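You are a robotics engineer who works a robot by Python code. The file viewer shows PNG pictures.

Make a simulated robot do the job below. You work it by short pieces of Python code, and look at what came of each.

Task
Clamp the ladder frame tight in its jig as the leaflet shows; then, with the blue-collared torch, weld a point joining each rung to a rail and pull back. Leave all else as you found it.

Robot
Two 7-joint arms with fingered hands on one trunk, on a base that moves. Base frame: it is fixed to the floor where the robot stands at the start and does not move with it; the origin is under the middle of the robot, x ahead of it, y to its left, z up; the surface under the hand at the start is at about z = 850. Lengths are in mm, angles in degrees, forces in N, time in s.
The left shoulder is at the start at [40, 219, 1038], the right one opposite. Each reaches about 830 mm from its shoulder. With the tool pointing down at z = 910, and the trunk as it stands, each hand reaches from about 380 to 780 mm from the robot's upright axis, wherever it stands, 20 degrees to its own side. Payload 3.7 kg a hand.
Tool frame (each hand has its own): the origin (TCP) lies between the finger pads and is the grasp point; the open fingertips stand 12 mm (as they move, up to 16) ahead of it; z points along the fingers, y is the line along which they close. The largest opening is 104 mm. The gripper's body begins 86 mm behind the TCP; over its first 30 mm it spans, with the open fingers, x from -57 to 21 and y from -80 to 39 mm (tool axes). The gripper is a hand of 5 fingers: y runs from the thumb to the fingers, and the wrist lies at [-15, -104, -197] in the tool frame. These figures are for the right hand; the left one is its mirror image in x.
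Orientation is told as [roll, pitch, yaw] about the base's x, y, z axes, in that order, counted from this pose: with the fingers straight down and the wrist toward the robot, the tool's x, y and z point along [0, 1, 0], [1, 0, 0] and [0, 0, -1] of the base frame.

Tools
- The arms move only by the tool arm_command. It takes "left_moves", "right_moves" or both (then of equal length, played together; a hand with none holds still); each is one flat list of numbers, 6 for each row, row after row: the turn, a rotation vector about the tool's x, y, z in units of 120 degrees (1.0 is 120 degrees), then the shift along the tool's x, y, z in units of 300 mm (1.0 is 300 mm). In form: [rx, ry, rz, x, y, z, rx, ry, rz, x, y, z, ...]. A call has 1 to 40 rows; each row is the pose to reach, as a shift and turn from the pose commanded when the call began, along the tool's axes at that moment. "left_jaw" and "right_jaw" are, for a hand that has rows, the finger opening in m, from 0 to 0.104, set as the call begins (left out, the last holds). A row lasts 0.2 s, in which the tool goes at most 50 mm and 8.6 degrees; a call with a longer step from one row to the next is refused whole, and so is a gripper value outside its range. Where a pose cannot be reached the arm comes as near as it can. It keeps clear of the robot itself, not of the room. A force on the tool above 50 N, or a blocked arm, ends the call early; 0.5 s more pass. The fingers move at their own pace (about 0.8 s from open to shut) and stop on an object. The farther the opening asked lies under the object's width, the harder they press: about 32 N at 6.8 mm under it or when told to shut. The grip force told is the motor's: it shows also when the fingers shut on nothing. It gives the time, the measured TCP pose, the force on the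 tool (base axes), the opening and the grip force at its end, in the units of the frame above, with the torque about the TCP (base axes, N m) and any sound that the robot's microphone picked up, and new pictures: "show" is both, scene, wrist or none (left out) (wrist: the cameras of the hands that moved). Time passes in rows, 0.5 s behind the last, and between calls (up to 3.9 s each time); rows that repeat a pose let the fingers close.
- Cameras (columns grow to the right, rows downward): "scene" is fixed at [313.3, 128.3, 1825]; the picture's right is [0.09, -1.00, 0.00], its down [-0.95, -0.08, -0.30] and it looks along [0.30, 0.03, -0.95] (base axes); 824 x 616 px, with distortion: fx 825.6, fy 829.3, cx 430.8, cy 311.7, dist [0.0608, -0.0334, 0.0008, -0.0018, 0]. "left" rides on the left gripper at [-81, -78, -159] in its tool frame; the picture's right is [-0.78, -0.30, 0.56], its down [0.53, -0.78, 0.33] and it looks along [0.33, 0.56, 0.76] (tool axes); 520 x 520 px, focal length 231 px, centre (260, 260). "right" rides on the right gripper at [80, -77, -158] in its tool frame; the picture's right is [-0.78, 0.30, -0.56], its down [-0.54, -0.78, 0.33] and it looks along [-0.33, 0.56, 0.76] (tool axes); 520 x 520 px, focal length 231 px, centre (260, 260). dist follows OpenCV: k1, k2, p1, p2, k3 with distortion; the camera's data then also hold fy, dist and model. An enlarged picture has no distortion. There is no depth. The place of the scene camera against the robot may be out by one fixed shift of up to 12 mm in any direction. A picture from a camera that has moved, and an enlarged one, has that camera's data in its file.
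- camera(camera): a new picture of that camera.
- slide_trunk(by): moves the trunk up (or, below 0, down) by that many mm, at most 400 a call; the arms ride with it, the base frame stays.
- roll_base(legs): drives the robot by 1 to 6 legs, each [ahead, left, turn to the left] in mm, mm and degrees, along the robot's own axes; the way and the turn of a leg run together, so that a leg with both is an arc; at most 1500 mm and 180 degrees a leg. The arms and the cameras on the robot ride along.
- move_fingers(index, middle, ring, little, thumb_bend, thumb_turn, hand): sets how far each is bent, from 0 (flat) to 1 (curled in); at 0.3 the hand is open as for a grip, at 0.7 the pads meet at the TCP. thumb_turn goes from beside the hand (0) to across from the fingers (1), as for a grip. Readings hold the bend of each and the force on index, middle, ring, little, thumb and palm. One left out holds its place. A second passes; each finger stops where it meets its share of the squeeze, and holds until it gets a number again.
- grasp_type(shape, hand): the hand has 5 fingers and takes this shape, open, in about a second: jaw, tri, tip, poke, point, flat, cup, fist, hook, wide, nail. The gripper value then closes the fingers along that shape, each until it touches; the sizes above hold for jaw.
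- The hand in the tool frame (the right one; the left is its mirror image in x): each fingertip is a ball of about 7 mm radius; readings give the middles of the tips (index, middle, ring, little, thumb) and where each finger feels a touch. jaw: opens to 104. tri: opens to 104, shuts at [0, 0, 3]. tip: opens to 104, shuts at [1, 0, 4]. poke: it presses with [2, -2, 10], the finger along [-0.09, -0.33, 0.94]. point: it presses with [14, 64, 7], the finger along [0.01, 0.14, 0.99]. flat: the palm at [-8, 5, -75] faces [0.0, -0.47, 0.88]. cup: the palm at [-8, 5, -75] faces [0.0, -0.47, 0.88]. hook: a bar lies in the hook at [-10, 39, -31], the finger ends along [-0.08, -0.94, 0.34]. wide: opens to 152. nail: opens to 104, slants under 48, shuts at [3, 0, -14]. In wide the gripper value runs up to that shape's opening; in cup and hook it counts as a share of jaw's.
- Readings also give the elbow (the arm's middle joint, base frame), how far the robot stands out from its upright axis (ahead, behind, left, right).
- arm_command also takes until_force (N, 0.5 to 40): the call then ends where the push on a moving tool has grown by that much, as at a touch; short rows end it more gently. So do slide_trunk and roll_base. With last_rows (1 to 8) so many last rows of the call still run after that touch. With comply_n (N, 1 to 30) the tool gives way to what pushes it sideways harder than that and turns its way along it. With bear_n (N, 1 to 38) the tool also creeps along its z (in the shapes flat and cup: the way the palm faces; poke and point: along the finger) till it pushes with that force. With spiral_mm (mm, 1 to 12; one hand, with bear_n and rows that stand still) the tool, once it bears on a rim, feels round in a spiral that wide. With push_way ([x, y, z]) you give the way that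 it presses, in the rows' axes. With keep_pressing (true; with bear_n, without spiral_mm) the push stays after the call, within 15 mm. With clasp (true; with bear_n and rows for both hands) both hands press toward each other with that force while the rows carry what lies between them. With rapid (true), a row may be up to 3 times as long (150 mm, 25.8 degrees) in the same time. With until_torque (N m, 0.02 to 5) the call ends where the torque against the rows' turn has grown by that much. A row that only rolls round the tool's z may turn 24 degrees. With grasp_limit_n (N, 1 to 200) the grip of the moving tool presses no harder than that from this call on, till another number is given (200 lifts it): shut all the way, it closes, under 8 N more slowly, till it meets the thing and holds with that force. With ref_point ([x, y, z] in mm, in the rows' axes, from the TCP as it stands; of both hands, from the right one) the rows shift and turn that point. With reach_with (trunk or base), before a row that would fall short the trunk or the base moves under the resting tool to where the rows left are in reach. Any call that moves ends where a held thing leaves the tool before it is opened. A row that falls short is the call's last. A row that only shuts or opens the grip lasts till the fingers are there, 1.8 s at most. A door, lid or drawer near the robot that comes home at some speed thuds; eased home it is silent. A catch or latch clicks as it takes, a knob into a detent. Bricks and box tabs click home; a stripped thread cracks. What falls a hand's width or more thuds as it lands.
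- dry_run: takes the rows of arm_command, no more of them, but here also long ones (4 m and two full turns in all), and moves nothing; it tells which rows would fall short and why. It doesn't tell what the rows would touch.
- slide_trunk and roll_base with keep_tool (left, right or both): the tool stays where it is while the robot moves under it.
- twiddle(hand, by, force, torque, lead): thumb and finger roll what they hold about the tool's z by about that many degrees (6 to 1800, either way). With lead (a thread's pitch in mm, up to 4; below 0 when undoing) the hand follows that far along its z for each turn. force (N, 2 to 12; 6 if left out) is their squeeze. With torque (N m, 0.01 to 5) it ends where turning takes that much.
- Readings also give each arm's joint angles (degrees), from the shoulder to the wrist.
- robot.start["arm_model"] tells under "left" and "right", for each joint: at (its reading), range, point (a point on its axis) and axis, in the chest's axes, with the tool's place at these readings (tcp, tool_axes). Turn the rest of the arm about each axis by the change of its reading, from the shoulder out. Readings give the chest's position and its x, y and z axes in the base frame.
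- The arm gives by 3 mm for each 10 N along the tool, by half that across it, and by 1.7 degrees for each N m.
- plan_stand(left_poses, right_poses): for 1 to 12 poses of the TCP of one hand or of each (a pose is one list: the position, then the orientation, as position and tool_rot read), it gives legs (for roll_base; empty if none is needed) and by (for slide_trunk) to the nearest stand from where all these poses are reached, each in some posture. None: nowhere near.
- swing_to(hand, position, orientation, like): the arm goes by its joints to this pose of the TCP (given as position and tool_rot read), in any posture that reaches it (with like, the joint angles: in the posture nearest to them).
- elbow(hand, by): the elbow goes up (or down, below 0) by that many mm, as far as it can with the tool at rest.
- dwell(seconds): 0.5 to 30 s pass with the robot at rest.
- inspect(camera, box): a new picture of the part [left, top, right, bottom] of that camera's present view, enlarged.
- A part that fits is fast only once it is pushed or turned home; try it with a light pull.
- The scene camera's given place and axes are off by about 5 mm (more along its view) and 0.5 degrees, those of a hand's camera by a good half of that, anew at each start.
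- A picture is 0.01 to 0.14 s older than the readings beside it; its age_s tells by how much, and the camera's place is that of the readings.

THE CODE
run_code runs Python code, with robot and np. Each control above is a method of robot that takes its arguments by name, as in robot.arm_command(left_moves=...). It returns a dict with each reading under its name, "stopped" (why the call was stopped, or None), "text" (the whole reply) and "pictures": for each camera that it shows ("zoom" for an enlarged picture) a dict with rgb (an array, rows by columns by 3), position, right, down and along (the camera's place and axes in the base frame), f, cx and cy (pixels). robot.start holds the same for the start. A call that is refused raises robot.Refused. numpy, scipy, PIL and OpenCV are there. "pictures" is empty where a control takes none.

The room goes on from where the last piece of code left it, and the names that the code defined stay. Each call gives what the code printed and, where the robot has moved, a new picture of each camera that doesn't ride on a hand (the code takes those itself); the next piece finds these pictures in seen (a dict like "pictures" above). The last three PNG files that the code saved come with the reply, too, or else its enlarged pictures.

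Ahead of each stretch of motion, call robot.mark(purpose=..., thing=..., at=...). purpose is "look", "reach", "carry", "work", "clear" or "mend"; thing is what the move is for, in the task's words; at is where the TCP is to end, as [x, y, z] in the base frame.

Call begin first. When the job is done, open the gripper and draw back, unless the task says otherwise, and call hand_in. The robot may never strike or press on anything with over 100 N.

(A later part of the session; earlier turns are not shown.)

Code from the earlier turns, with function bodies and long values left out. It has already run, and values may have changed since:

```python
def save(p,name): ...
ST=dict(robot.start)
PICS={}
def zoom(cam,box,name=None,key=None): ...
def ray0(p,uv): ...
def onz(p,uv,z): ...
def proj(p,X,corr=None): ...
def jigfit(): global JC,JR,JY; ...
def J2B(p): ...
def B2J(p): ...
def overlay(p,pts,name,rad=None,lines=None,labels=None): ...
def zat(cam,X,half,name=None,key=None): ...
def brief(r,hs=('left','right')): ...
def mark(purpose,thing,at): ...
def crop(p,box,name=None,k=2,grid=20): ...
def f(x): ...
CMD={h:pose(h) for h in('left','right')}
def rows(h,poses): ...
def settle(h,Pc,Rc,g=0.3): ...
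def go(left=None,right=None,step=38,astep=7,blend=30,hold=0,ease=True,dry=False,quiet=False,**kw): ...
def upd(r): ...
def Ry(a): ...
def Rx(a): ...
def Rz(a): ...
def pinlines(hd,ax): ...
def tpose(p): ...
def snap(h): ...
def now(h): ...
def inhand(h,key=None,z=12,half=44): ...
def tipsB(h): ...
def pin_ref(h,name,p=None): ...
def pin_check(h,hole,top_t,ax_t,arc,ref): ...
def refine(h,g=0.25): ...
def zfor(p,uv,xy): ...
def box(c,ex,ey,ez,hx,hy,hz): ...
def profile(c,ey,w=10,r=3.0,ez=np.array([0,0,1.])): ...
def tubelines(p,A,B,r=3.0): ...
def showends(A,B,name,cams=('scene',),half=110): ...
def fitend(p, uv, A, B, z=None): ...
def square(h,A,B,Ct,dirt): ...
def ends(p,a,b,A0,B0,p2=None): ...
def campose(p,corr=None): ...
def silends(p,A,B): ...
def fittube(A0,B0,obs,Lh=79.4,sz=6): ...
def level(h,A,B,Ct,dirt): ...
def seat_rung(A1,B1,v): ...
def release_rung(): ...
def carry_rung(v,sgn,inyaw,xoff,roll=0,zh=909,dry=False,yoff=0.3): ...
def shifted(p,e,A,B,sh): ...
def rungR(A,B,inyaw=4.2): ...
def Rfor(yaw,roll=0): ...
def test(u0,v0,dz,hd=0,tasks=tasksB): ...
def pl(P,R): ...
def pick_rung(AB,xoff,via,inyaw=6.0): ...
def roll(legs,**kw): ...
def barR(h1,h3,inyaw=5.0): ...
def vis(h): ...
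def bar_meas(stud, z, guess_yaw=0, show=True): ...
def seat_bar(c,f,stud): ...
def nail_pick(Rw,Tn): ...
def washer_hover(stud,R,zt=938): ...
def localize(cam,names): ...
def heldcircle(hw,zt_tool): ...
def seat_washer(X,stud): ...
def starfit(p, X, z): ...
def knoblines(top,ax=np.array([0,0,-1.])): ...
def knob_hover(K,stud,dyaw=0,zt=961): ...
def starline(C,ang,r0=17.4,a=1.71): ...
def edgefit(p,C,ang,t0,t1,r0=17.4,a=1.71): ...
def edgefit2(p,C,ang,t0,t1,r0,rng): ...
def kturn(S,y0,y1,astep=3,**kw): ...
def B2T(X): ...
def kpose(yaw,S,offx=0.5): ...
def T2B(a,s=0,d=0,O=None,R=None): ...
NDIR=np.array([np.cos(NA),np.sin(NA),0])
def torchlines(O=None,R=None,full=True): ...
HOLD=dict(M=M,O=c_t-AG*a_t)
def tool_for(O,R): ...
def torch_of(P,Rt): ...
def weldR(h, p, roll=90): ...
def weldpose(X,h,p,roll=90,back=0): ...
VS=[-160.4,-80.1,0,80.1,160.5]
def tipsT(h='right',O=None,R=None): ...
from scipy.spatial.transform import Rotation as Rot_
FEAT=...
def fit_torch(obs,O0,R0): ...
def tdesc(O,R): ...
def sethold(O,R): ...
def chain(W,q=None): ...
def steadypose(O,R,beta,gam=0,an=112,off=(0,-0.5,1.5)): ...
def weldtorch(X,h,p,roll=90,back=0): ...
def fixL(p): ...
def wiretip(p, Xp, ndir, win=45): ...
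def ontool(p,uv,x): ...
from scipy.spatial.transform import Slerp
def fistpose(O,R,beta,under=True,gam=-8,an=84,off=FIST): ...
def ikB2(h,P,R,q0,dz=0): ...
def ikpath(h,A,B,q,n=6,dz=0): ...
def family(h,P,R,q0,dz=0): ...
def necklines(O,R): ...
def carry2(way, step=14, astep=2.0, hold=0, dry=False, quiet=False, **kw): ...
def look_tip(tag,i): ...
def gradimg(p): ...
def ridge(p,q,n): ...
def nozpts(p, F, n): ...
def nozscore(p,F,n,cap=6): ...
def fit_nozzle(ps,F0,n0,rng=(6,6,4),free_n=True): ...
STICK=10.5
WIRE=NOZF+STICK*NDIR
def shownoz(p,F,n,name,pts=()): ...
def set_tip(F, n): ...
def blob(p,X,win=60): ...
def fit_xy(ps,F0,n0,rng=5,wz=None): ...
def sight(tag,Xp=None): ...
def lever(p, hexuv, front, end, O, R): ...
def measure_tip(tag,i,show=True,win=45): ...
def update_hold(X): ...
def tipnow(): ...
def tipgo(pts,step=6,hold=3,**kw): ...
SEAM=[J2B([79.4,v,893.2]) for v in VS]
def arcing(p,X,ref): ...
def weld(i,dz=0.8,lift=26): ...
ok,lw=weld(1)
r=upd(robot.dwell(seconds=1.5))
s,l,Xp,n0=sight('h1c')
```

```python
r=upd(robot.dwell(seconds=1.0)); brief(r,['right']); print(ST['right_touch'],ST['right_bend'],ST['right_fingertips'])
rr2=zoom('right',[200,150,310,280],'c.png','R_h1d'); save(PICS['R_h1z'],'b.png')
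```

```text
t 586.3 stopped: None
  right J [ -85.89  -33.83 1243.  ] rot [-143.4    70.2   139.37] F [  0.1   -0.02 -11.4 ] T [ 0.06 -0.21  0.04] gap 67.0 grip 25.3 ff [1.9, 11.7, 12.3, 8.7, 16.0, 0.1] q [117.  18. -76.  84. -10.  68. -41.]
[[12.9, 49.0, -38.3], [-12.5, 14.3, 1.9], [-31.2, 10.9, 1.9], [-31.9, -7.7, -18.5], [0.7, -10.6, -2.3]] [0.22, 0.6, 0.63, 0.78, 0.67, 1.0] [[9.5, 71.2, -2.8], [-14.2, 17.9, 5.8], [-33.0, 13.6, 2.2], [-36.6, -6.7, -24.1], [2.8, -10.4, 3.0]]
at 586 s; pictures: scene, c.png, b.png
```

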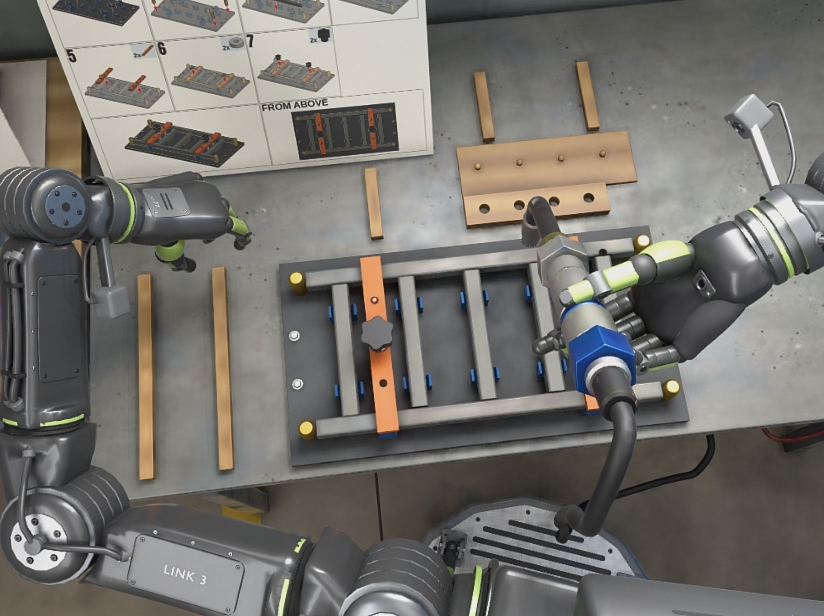

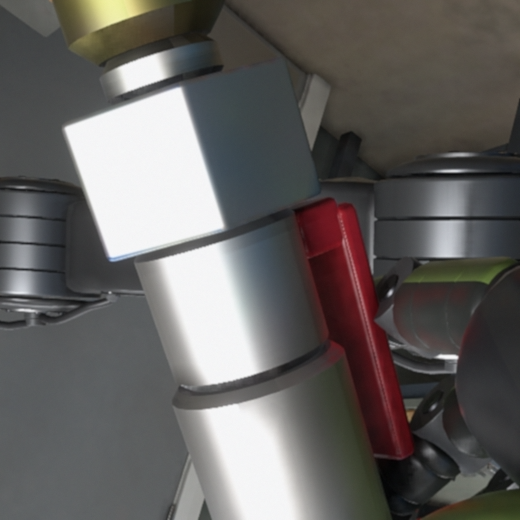

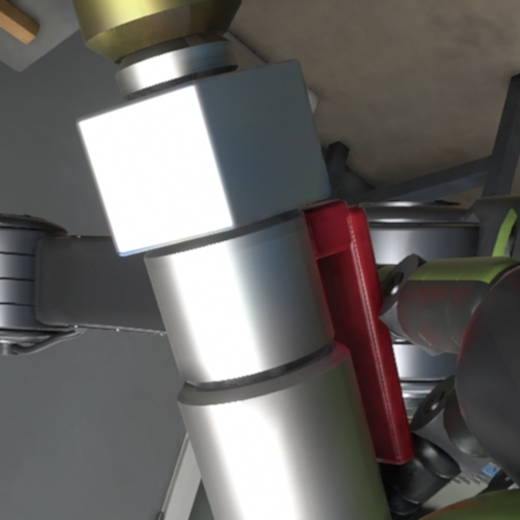

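```python
r=upd(robot.move_fingers(hand='right',index=0.36,thumb_bend=0.80)); brief(r,['right']); print(ST['right_touch'],ST['right_bend'],ST['right_fingertips'])
r=upd(robot.dwell(seconds=1.0)); brief(r,['right']); print(ST['right_touch'],ST['right_bend'],ST['right_fingertips'])
s,l,Xp,n0=sight('h1e'); rr2=zoom('right',[200,150,310,280],'c.png','R_h1e')
shownoz(s,Xp-STICK*n0,n0,'a.png',[SEAM[1]]); shownoz(l,Xp-STICK*n0,n0,'b.png',[SEAM[1]])
```

```text
t 587.1 stopped: None
  right J [ -85.99  -33.81 1243.1 ] rot [-143.3    70.1   139.37] F [ -0.6  -0.9 -10.9] T [ 0.03 -0.25  0.1 ] gap 62.3 grip 30.0 ff [4.8, 10.1, 13.4, 9.0, 22.0, 0.0] q [117.  18. -76.  84. -10.  68. -41.]
  > heard: click
[[13.0, 46.0, -37.4], [-13.6, 13.5, 3.3], [-31.2, 10.2, 1.6], [-32.1, -8.1, -19.2], [2.6, -10.8, -3.3]] [0.24, 0.6, 0.63, 0.78, 0.69, 1.0] [[6.3, 67.2, -1.4], [-15.4, 18.0, 6.3], [-30.9, 13.6, 2.3], [-36.1, -6.2, -24.7], [4.0, -9.6, 2.8]]
t 588.2 stopped: None
  right J [ -85.89  -33.83 1243.  ] rot [-143.4    70.1   139.37] F [  1.31  -0.58 -10.7 ] T [ 0.11 -0.18  0.02] gap 63.0 grip 29.9 ff [4.6, 10.4, 13.3, 8.6, 22.1, 0.1] q [117.  18. -76.  84. -10.  68. -41.]
[[12.9, 47.3, -37.5], [-14.2, 14.6, 3.9], [-31.3, 11.7, 2.5], [-31.2, -8.8, -18.8], [2.0, -10.1, -3.4]] [0.24, 0.6, 0.63, 0.78, 0.68, 1.0] [[8.2, 68.4, -1.0], [-15.4, 17.0, 5.9], [-33.8, 14.0, 1.6], [-37.2, -6.1, -24.3], [2.3, -10.2, 2.7]]
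at 589 s; pictures: scene, c.png, a.png, b.png
```

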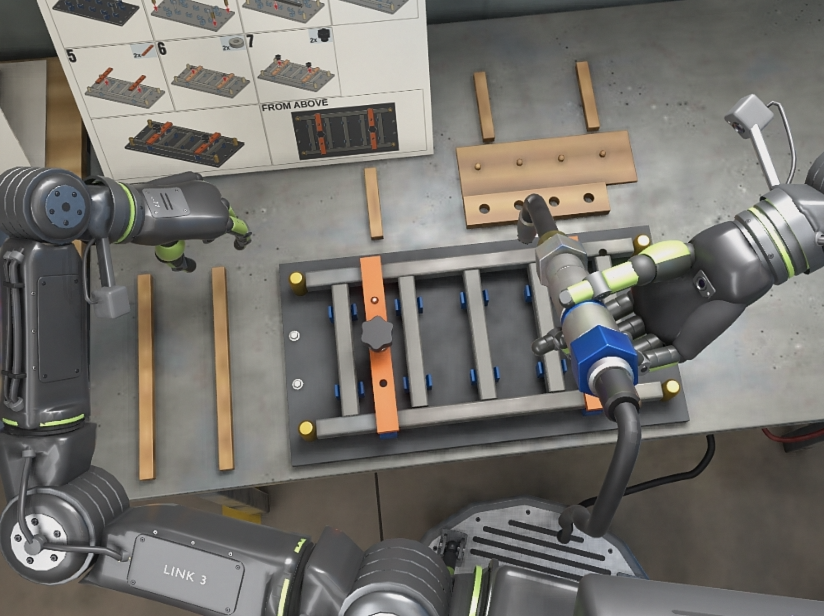

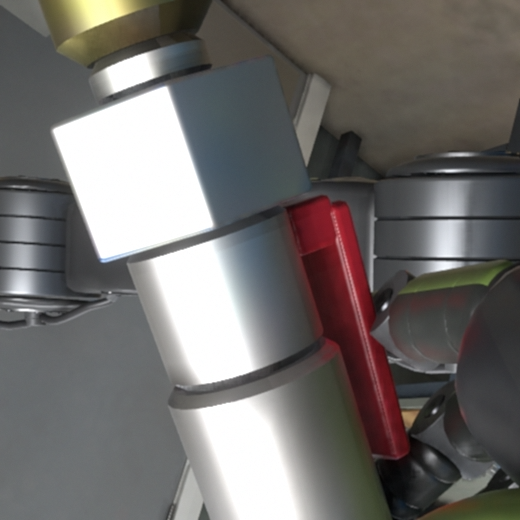

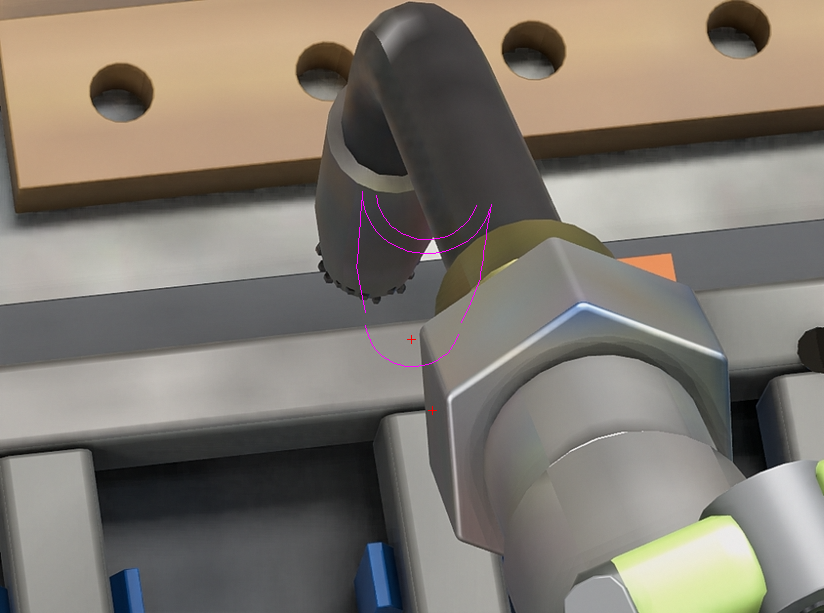

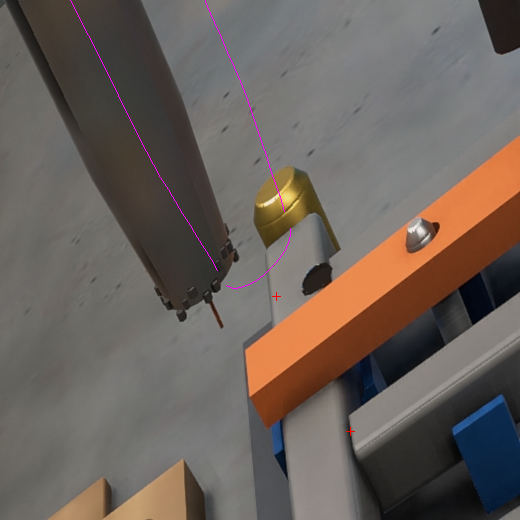

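```python
X,n,Xp=measure_tip('h1f',1,win=85); update_hold(X)
if np.linalg.norm(X-Xp)<30:
    r=tipgo([SEAM[1]+[0,0,26],SEAM[1]+[0,0,13]],step=6); print(ST['right_touch'])
    X,n,Xp=measure_tip('h1g',1,win=25); crop(PICS['L_h1g'],[220,220,340,340],'c.png',5)
```

```text
h1f tip [ 63.88 -79.06 930.85] to seam [-15.52   1.04  37.65] vs model [-15.52  -8.96  -4.35] scores 24.6 8.1 dir [ 0.07 -0.07 -1.  ]
t 591.8 stopped: None
  right J [ -69.34  -34.33 1219.2 ] rot [-143.3    70.2   139.67] F [  0.43  -0.4  -10.9 ] T [ 0.07 -0.13  0.  ] gap 63.0 grip 29.2 ff [4.7, 10.4, 13.2, 8.3, 22.0, 0.0] q [114.  17. -77.  84. -11.  68. -43.]
  > right joints allow a turn about the tool's z of: [360.0, -280.0]
[[14.0, 46.7, -36.8], [-14.0, 13.8, 3.7], [-31.1, 11.7, 2.0], [-32.1, -9.3, -19.2], [0.9, -10.1, -2.7]]
h1g tip [ 75.49 -64.65 923.63] to seam [-3.91 15.45 30.43] vs model [-3.91 15.45 17.43] scores 0.2 7.9 dir [-0.02 -0.15 -0.99]
at 592 s; pictures: scene, a.png, b.png, c.png
```

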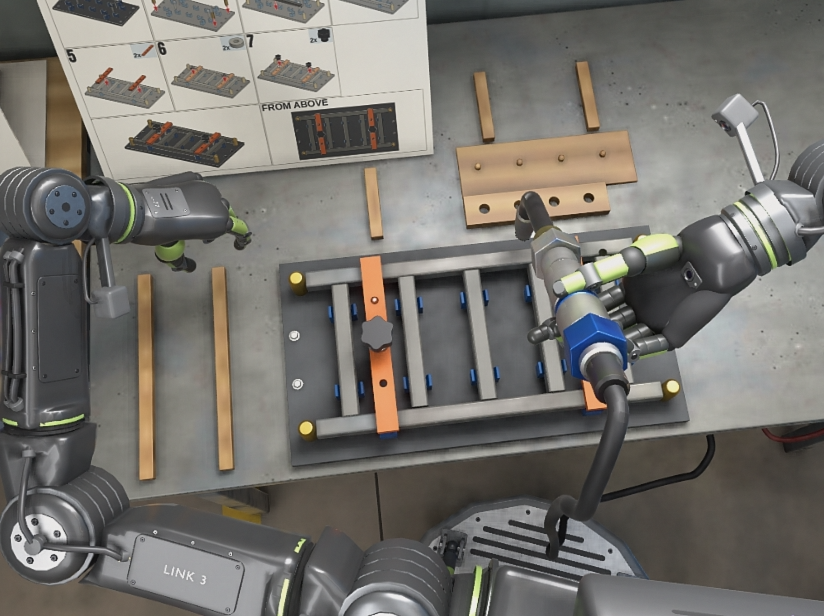

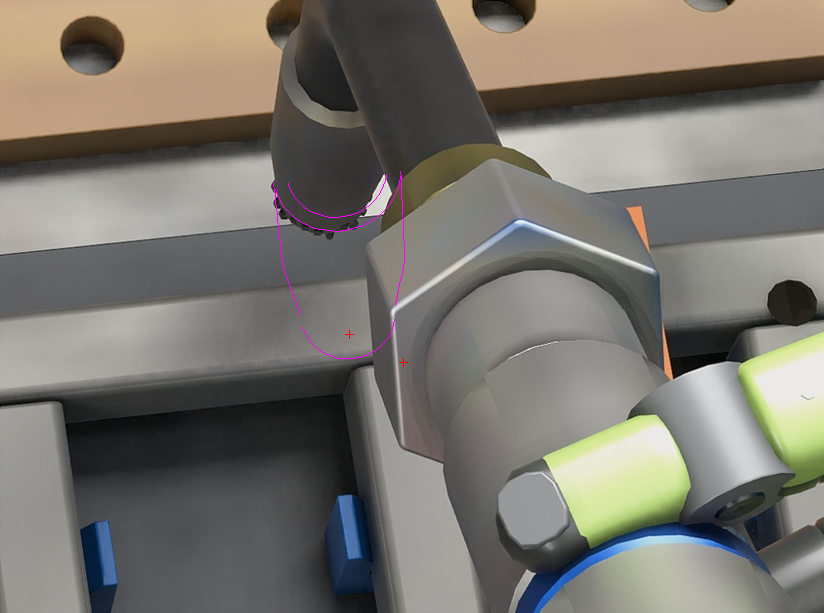

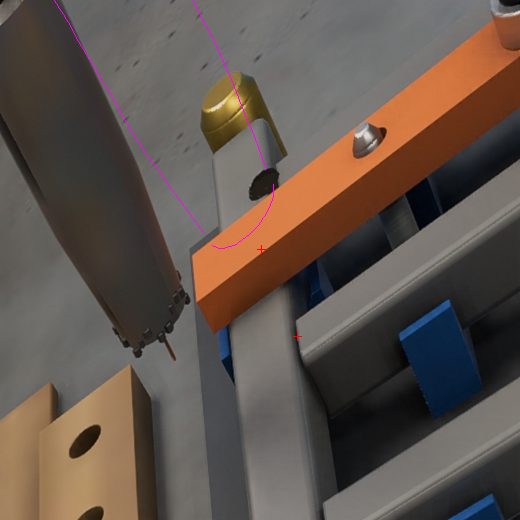

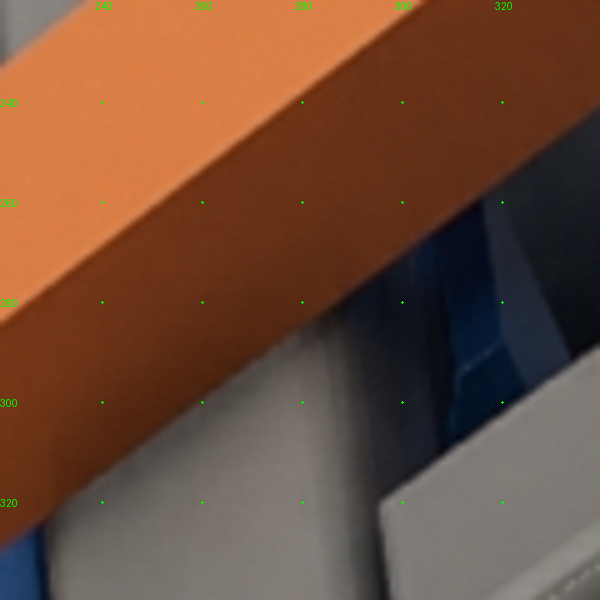

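```python
def tip_from(s,l,uv,Xp,n0,i,rng=40):
    o,Rc=campose(l); d=Rc@ray0(l,uv); d/=np.linalg.norm(d); t0=(Xp-o)@d
    def sc(t,a,b):
        n=n0+JR@np.array([a,b,0])/70; n/=np.linalg.norm(n); F=o+(t0+t)*d-STICK*n; return nozscore(s,F,n)+0.5*nozscore(l,F,n),t,a,b,n
    c=sorted((sc(t,a,b) for t in np.arange(-rng,rng,0.8) for a in(-4,-2,0,2,4) for b in(-4,-2,0,2,4)),key=lambda x:-x[0])[:3]
    f=max((sc(t+dt,a+da,b+db) for _,t,a,b,_ in c for dt in np.arange(-1.2,1.3,.3) for da in(-1,-.5,0,.5,1) for db in(-1,-.5,0,.5,1)),key=lambda x:x[0])
    X=o+(t0+f[1])*d; n=f[4]; print('tip',B2J(X),'to seam',JR.T@(X-SEAM[i]),'score',round(f[0],1),'dir',np.round(JR.T@n,2))
    shownoz(s,X-STICK*n,n,'a.png',[SEAM[i]]); shownoz(l,X-STICK*n,n,'b.png',[SEAM[i]]); return X,n
s,l=PICS['S_h1g'],PICS['L_h1g']; uv,sc_=wiretip(l,onz(l,(175,361),915),n0,8); print(uv,sc_)
X,n=tip_from(s,l,uv,J2B([108,-65,915]),np.array(JR@[0.07,-0.07,-1])/1.005,1)
```

```text
[175.11 361.21] 22.58165852454256
tip [105.94 -62.92 915.29] to seam [26.54 17.18 22.09] score 16.0 dir [ 0.06 -0.06 -1.  ]
at 592 s; pictures: a.png, b.png
```

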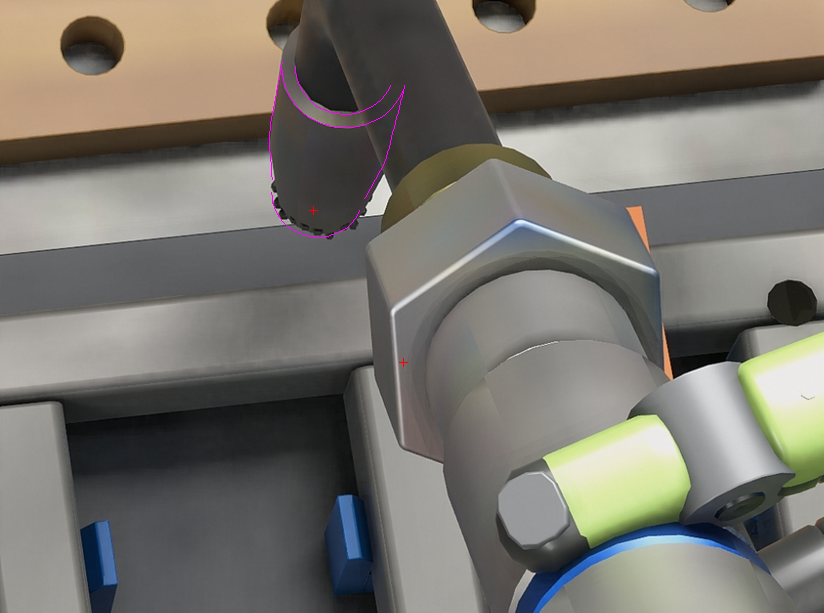

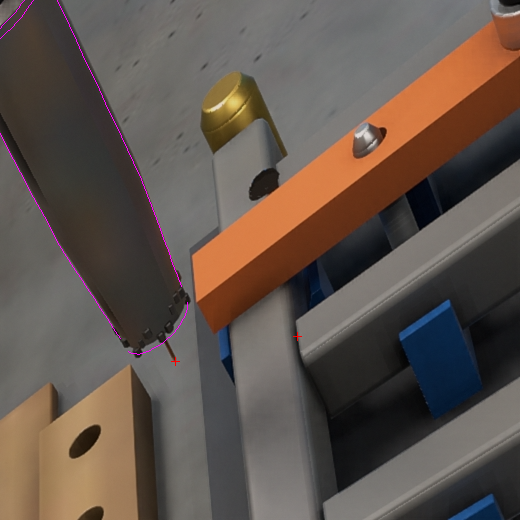

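```python
STICK=12.; NOZF=WIRE-STICK*NDIR; NL=71.; FEAT.update(nozf=NOZF)
update_hold(X)
mark('mend','rung',CMD['right'][0]+SEAM[1]-tipnow())
r=tipgo([SEAM[1]+[0,0,21]+JR@[4,3,0],SEAM[1]+[0,0,14]],step=6); print(ST['right_touch'])
def check(tag,i):
    s,l,Xp,n0=sight(tag); shownoz(s,Xp-STICK*n0,n0,'a.png',[SEAM[i]]); shownoz(l,Xp-STICK*n0,n0,'b.png',[SEAM[i]]); u,v=proj(l,Xp).astype(int); crop(l,[u-70,v-70,u+70,v+70],'c.png',4); print('expected wire px',proj(l,Xp)); return s,l,Xp,n0
s,l,Xp,n0=check('h1h',1)
```

```text
t 594.4 stopped: None
  right J [ -97.4   -51.24 1211.6 ] rot [-143.2    70.1   139.67] F [  0.07  -0.63 -10.  ] T [ 0.06 -0.11  0.04] gap 63.0 grip 29.1 ff [4.7, 10.5, 13.1, 8.5, 21.4, 0.0] q [113.  23. -76.  92. -11.  66. -42.]
  > right joints allow a turn about the tool's z of: [360.0, -280.0]
[[13.2, 46.6, -37.8], [-13.7, 14.1, 4.0], [-30.0, 10.7, 2.6], [-32.3, -9.3, -18.6], [1.0, -10.7, -2.7]]
expected wire px [273.63 293.71]
at 594 s; pictures: scene, a.png, b.png, c.png
```

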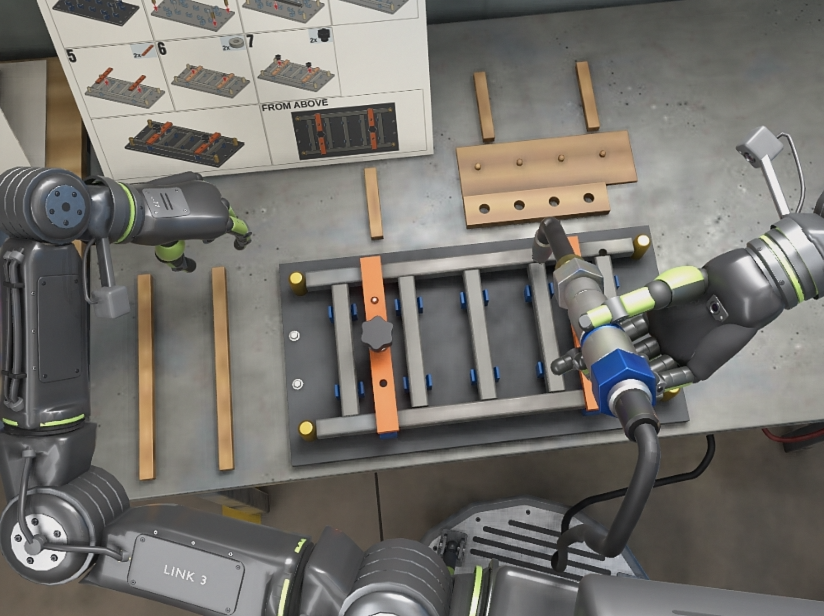

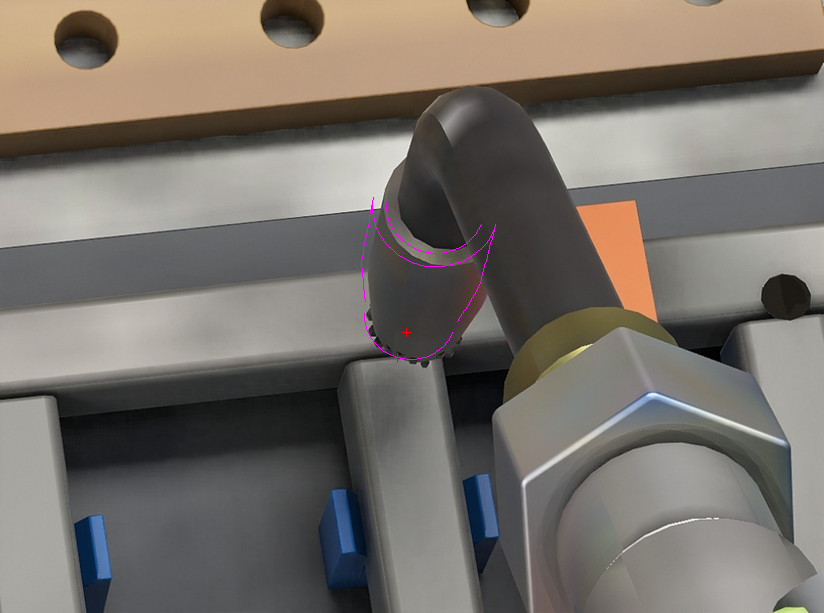

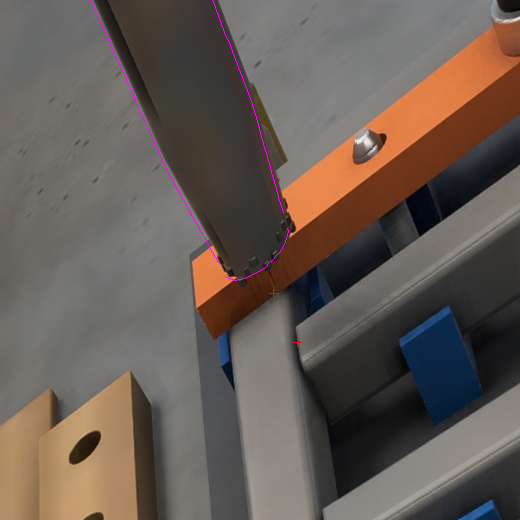

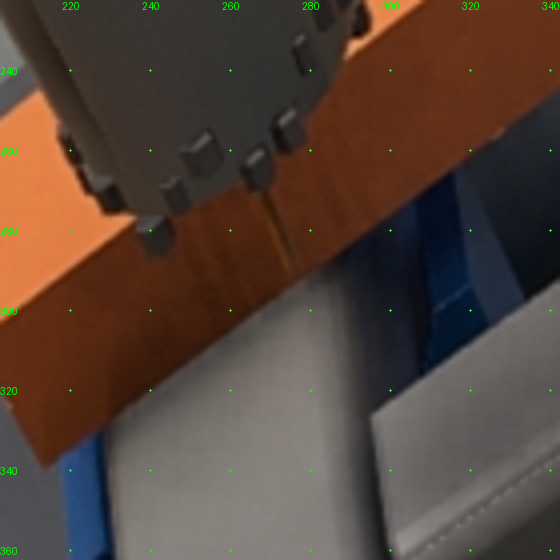

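```python
X,n=tip_from(s,l,(276.5,291.3),Xp,n0,1,rng=6); update_hold(X)
SEAM=[J2B([79.7,v,893.2]) for v in VS]
ok,lw=weld(1,dz=1.0); overlay(lw,[SEAM[1]],'b.png'); sb=zat('scene',SEAM[1],52,'a.png','S_b1'); lb=fixL(zat('left',SEAM[1],44,None,'L_b1')); overlay(lb,[SEAM[1]],'c.png')
```

```text
tip [ 78.57 -80.42 907.11] to seam [-0.83 -0.32 13.91] score 17.4 dir [ 0.06 -0.06 -1.  ]
t 595.8 stopped: None
  right J [ -95.88  -52.27 1199.1 ] rot [-143.3    70.1   139.57] F [ -0.02  -0.1  -10.5 ] T [ 0.06 -0.14  0.01] gap 63.0 grip 28.8 ff [4.8, 10.4, 12.9, 8.4, 21.2, 0.0] q [113.  24. -78.  94. -11.  65. -44.]
  > right joints allow a turn about the tool's z of: [360.0, -280.0]
arc? (0.0, 80.4451530612245)
t 598.8 stopped: None
  right J [ -95.89  -50.84 1225.2 ] rot [-143.2    70.2   139.77] F [  0.28  -1.08 -10.6 ] T [ 0.07 -0.15  0.02] gap 63.0 grip 28.7 ff [4.8, 10.4, 13.2, 8.7, 21.1, 0.1] q [115.  22. -76.  90. -10.  67. -42.]
  > right joints allow a turn about the tool's z of: [360.0, -280.0]
arc from about 595.3 lifted by 598.8
at 599 s; pictures: scene, b.png, a.png, c.png
```

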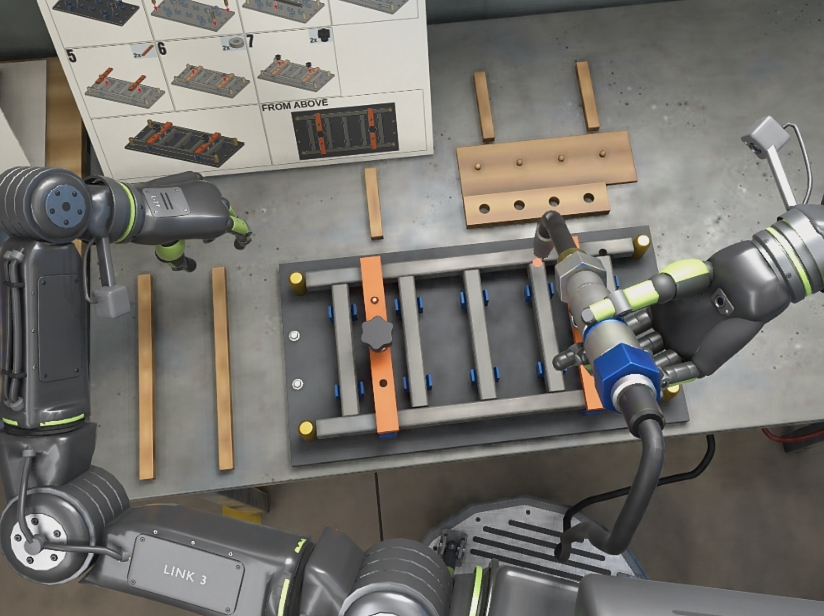

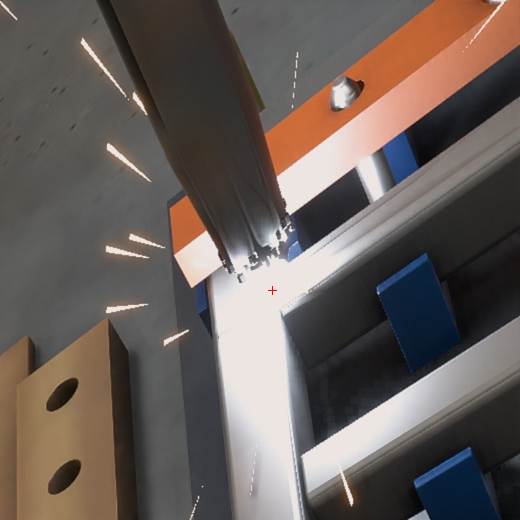

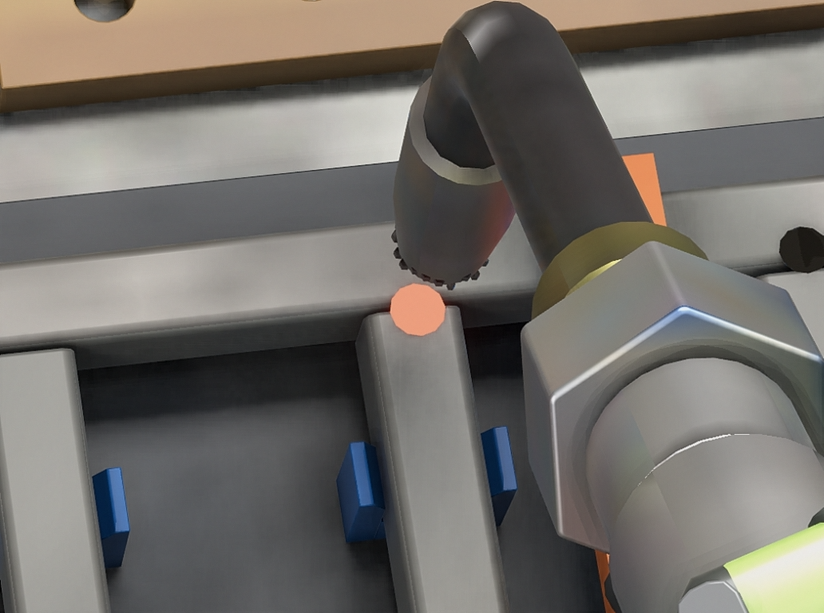

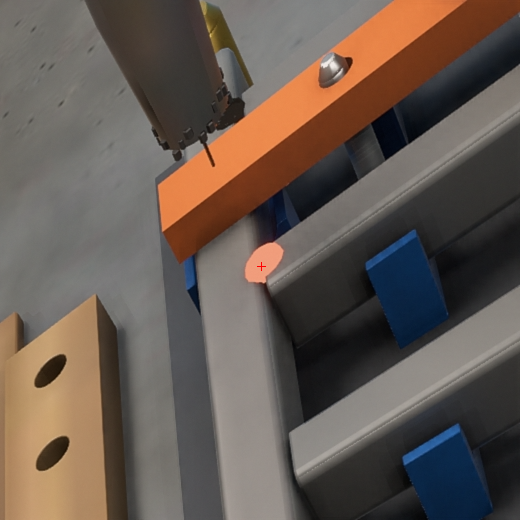

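```python
tdesc(*torch_of(*CMD['right']))
def hop(i,zc,ori,zend=20,step=13):
    X0=tipnow(); O,R=torch_of(*CMD['right']); Rn=weldR(*ori); sl=Slerp([0,1],Rot_.from_matrix([R,Rn])); W=[]
    for t,z in((0.12,zc),(0.8,zc)):
        X=X0+(SEAM[i]-X0)*t; X[2]=z; Rr=sl(t).as_matrix(); W.append(tool_for(X-Rr@WIRE,Rr)+(12,))
    W.append(tool_for(SEAM[i]+[0,0,zend]-Rn@WIRE,Rn)); mark('carry','blue-collared torch',W[-1][0])
    r=go(right=W,step=step,astep=1.5,hold=4); print(ST['right_touch']); return r
r=hop(2,923,(6,44,90))
s,l,Xp,n0=check('h2',2)
```

```text
O [ -35.42  -63.97 1157.04] head -2.9 pitch 44.2 s down 45.4 wire [ 79.7 -80.1 920.2] nozf [ 78.86 -79.13 932.13]
t 601.2 stopped: None
  right J [ -96.92   -8.94 1216.8 ] rot [-153.     66.8   134.77] F [ -0.02  -0.1  -11.3 ] T [ 0.04 -0.14  0.03] gap 63.0 grip 28.9 ff [4.8, 10.1, 13.1, 8.8, 21.1, 0.0] q [111.  16. -75.  88.  -9.  63. -47.]
  > right joints allow a turn about the tool's z of: [360.0, -280.0]
[[13.0, 48.4, -37.4], [-14.5, 14.2, 3.7], [-31.5, 11.4, 1.6], [-32.6, -9.1, -19.6], [0.9, -10.8, -3.7]]
expected wire px [273.26 295.47]
at 601 s; pictures: scene, a.png, b.png, c.png
```

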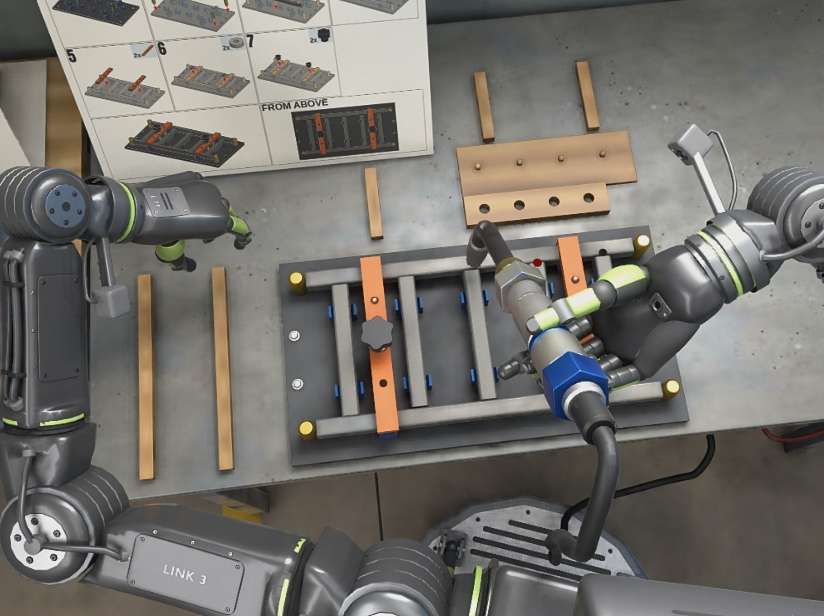

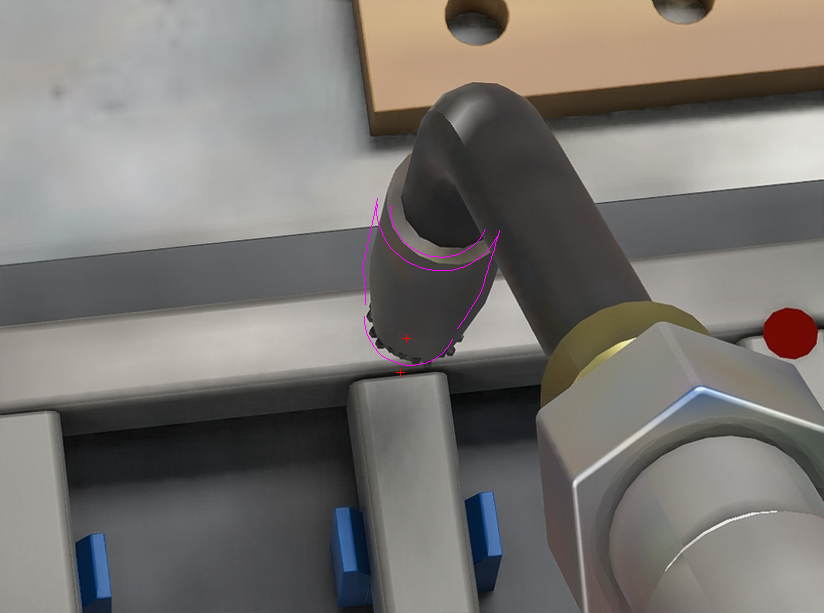

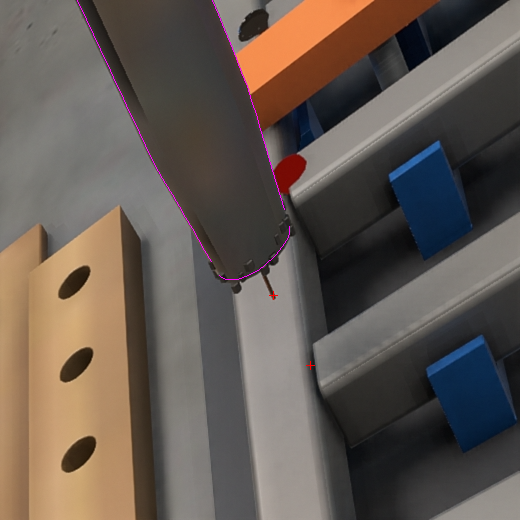

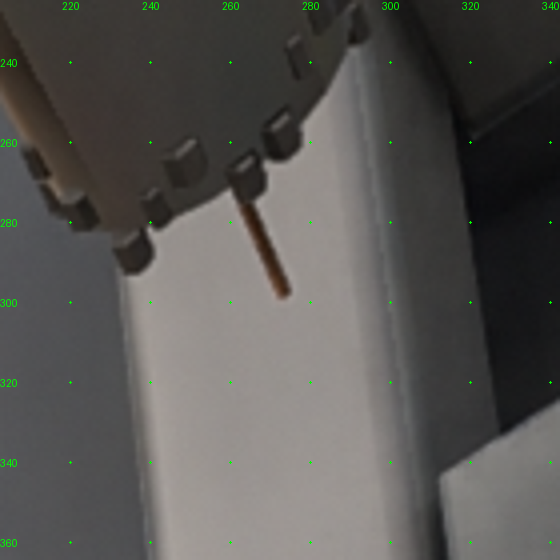

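```python
X,n=tip_from(s,l,(273.6,298.6),Xp,n0,2,rng=6); update_hold(X)
SEAM[2]=J2B([79.5,0,893.2])
ok,lw=weld(2,dz=1.0); overlay(lw,[SEAM[2]],'b.png'); sb=zat('scene',SEAM[2],52,'a.png','S_b2'); lb=fixL(zat('left',SEAM[2],44,None,'L_b2')); overlay(lb,[SEAM[2]],'c.png')
```

```text
tip [ 80.36  -1.9  911.44] to seam [ 0.66 -1.9  18.24] score 17.2 dir [ 0.06  0.01 -1.  ]
t 603.0 stopped: None
  right J [ -97.71   -7.34 1200.  ] rot [-152.9    66.8   134.77] F [ 0.9 -0.6 -9.6] T [ 0.08 -0.12  0.05] gap 63.0 grip 29.4 ff [4.7, 9.9, 13.1, 8.5, 21.0, 0.0] q [110.  16. -76.  91. -10.  62. -48.]
  > right joints allow a turn about the tool's z of: [360.0, -270.0]
arc? (0.0, 60.98129251700681)
t 606.0 stopped: None
  right J [ -97.54   -7.99 1225.3 ] rot [-153.     66.8   134.77] F [  0.39  -0.08 -10.8 ] T [ 0.07 -0.11  0.01] gap 63.0 grip 28.7 ff [4.5, 9.8, 13.3, 8.5, 21.2, 0.0] q [112.  15. -74.  88.  -9.  64. -46.]
  > right joints allow a turn about the tool's z of: [360.0, -280.0]
arc from about 602.5 lifted by 606.0
at 606 s; pictures: scene, b.png, a.png, c.png
```

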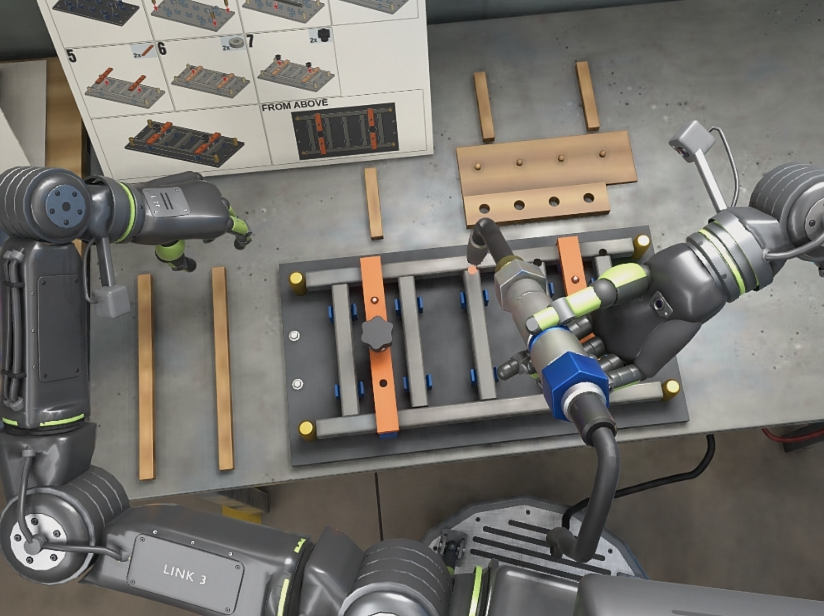

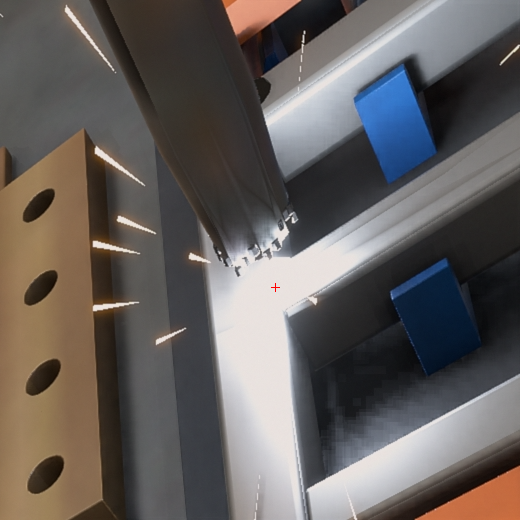

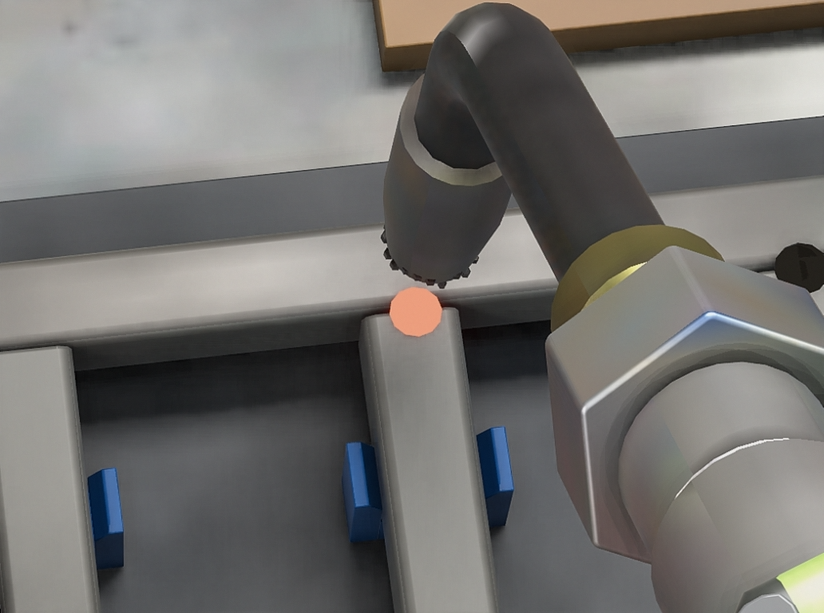

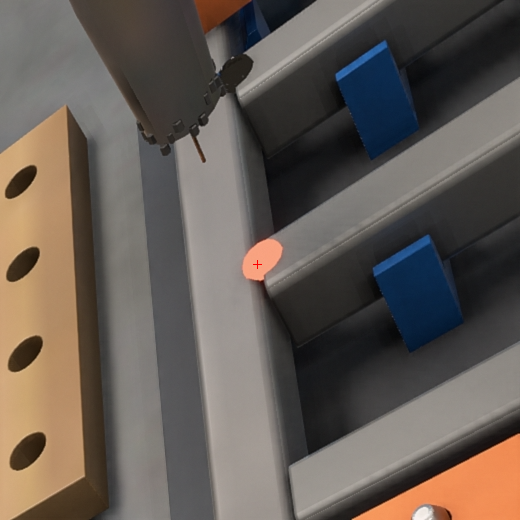

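```python
SEAM[3]=J2B([80.1,VS[3],893.2]); SEAM[4]=J2B([79.6,VS[4],893.2])
r=hop(3,923,(14,44,91))
s,l,Xp,n0=check('h3',3)
```

```text
t 608.9 stopped: None
  right J [ -93.46   44.69 1219.6 ] rot [-154.5    66.2   140.87] F [ -0.04   0.31 -10.6 ] T [ 0.05 -0.14  0.01] gap 63.0 grip 29.0 ff [4.6, 9.6, 13.4, 8.3, 21.1, 0.1] q [110.   3. -74.  77.  -9.  69. -51.]
  > right joints allow a turn about the tool's z of: [360.0, -280.0]
[[12.4, 46.0, -38.3], [-14.0, 13.7, 4.4], [-30.9, 11.3, 2.1], [-32.9, -9.0, -19.1], [1.2, -10.6, -3.4]]
expected wire px [276.36 292.02]
at 609 s; pictures: scene, a.png, b.png, c.png
```

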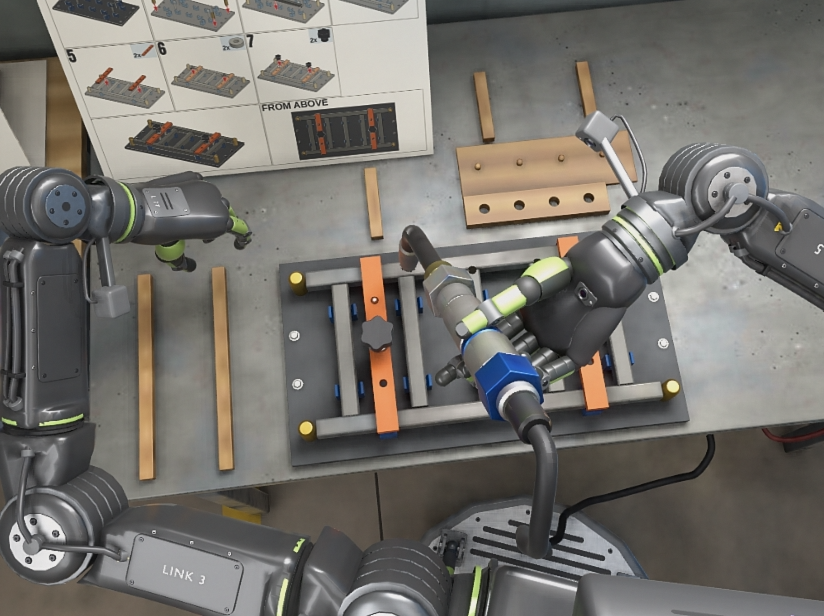

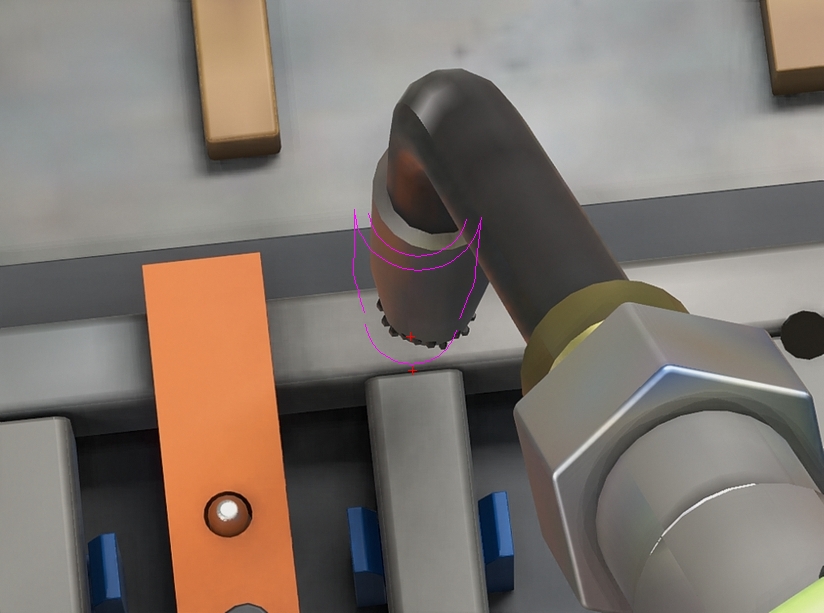

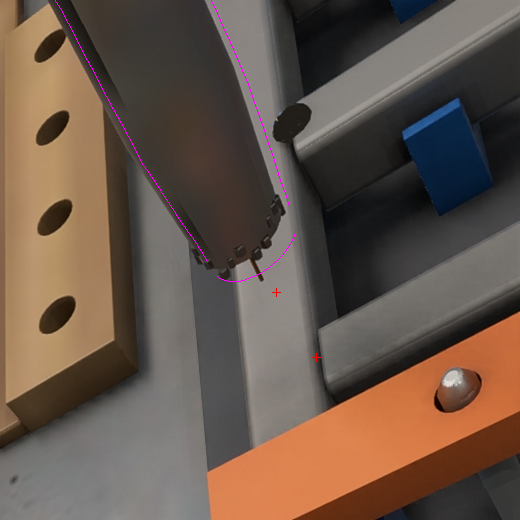

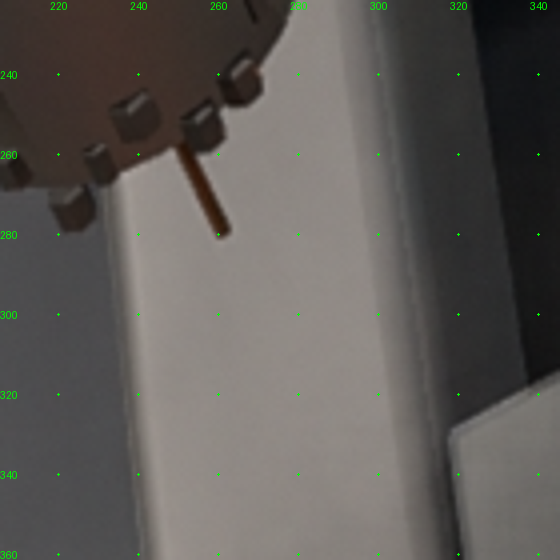

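```python
def refine_and_weld(i,uv0,tag):
    s,l,Xp,n0=sight(tag); uv,sc_=wiretip(l,onz(l,uv0,Xp[2]),n0,12); print('wire px',uv,'before',uv0,round(sc_,1))
    if np.linalg.norm(uv-uv0)>4 or sc_<10:
        u,v=np.array(uv0).astype(int); crop(l,[u-70,v-70,u+70,v+70],'c.png',4); print('moved; not welding'); return
    X,n=tip_from(s,l,uv,Xp,n0,i,rng=10); update_hold(X)
    ok,lw=weld(i,dz=1.0); overlay(lw,[SEAM[i]],'b.png'); sb=zat('scene',SEAM[i],52,'a.png','S_b%d'%i); lb=fixL(zat('left',SEAM[i],44,None,'L_b%d'%i)); overlay(lb,[SEAM[i]],'c.png')
refine_and_weld(3,np.array([261.6,280.5]),'h3b')
```

```text
wire px [261.96 281.24] before [261.6 280.5] 22.5
tip [ 82.22  77.4  915.29] to seam [ 2.12 -2.7  22.09] score 16.3 dir [ 0.06  0.04 -1.  ]
t 611.0 stopped: None
  right J [ -94.39   45.6  1198.9 ] rot [-154.4    66.3   140.87] F [ 0.36  0.23 -9.7 ] T [ 0.02 -0.13  0.01] gap 63.0 grip 28.3 ff [4.8, 9.6, 13.3, 8.1, 21.0, 0.0] q [108.   4. -75.  80. -10.  67. -52.]
  > right joints allow a turn about the tool's z of: [360.0, -270.0]
arc? (0.0, 53.571428571428555)
t 613.9 stopped: None
  right J [ -95.15   45.86 1224.8 ] rot [-154.5    66.3   140.87] F [ -0.2   -0.47 -11.  ] T [ 0.06 -0.2   0.05] gap 63.5 grip 28.6 ff [4.4, 9.4, 13.4, 8.5, 21.3, 0.0] q [110.   2. -73.  76. -10.  69. -50.]
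  > right joints allow a turn about the tool's z of: [360.0, -280.0]
arc from about 610.5 lifted by 613.9
at 614 s; pictures: scene, b.png, a.png, c.png
```

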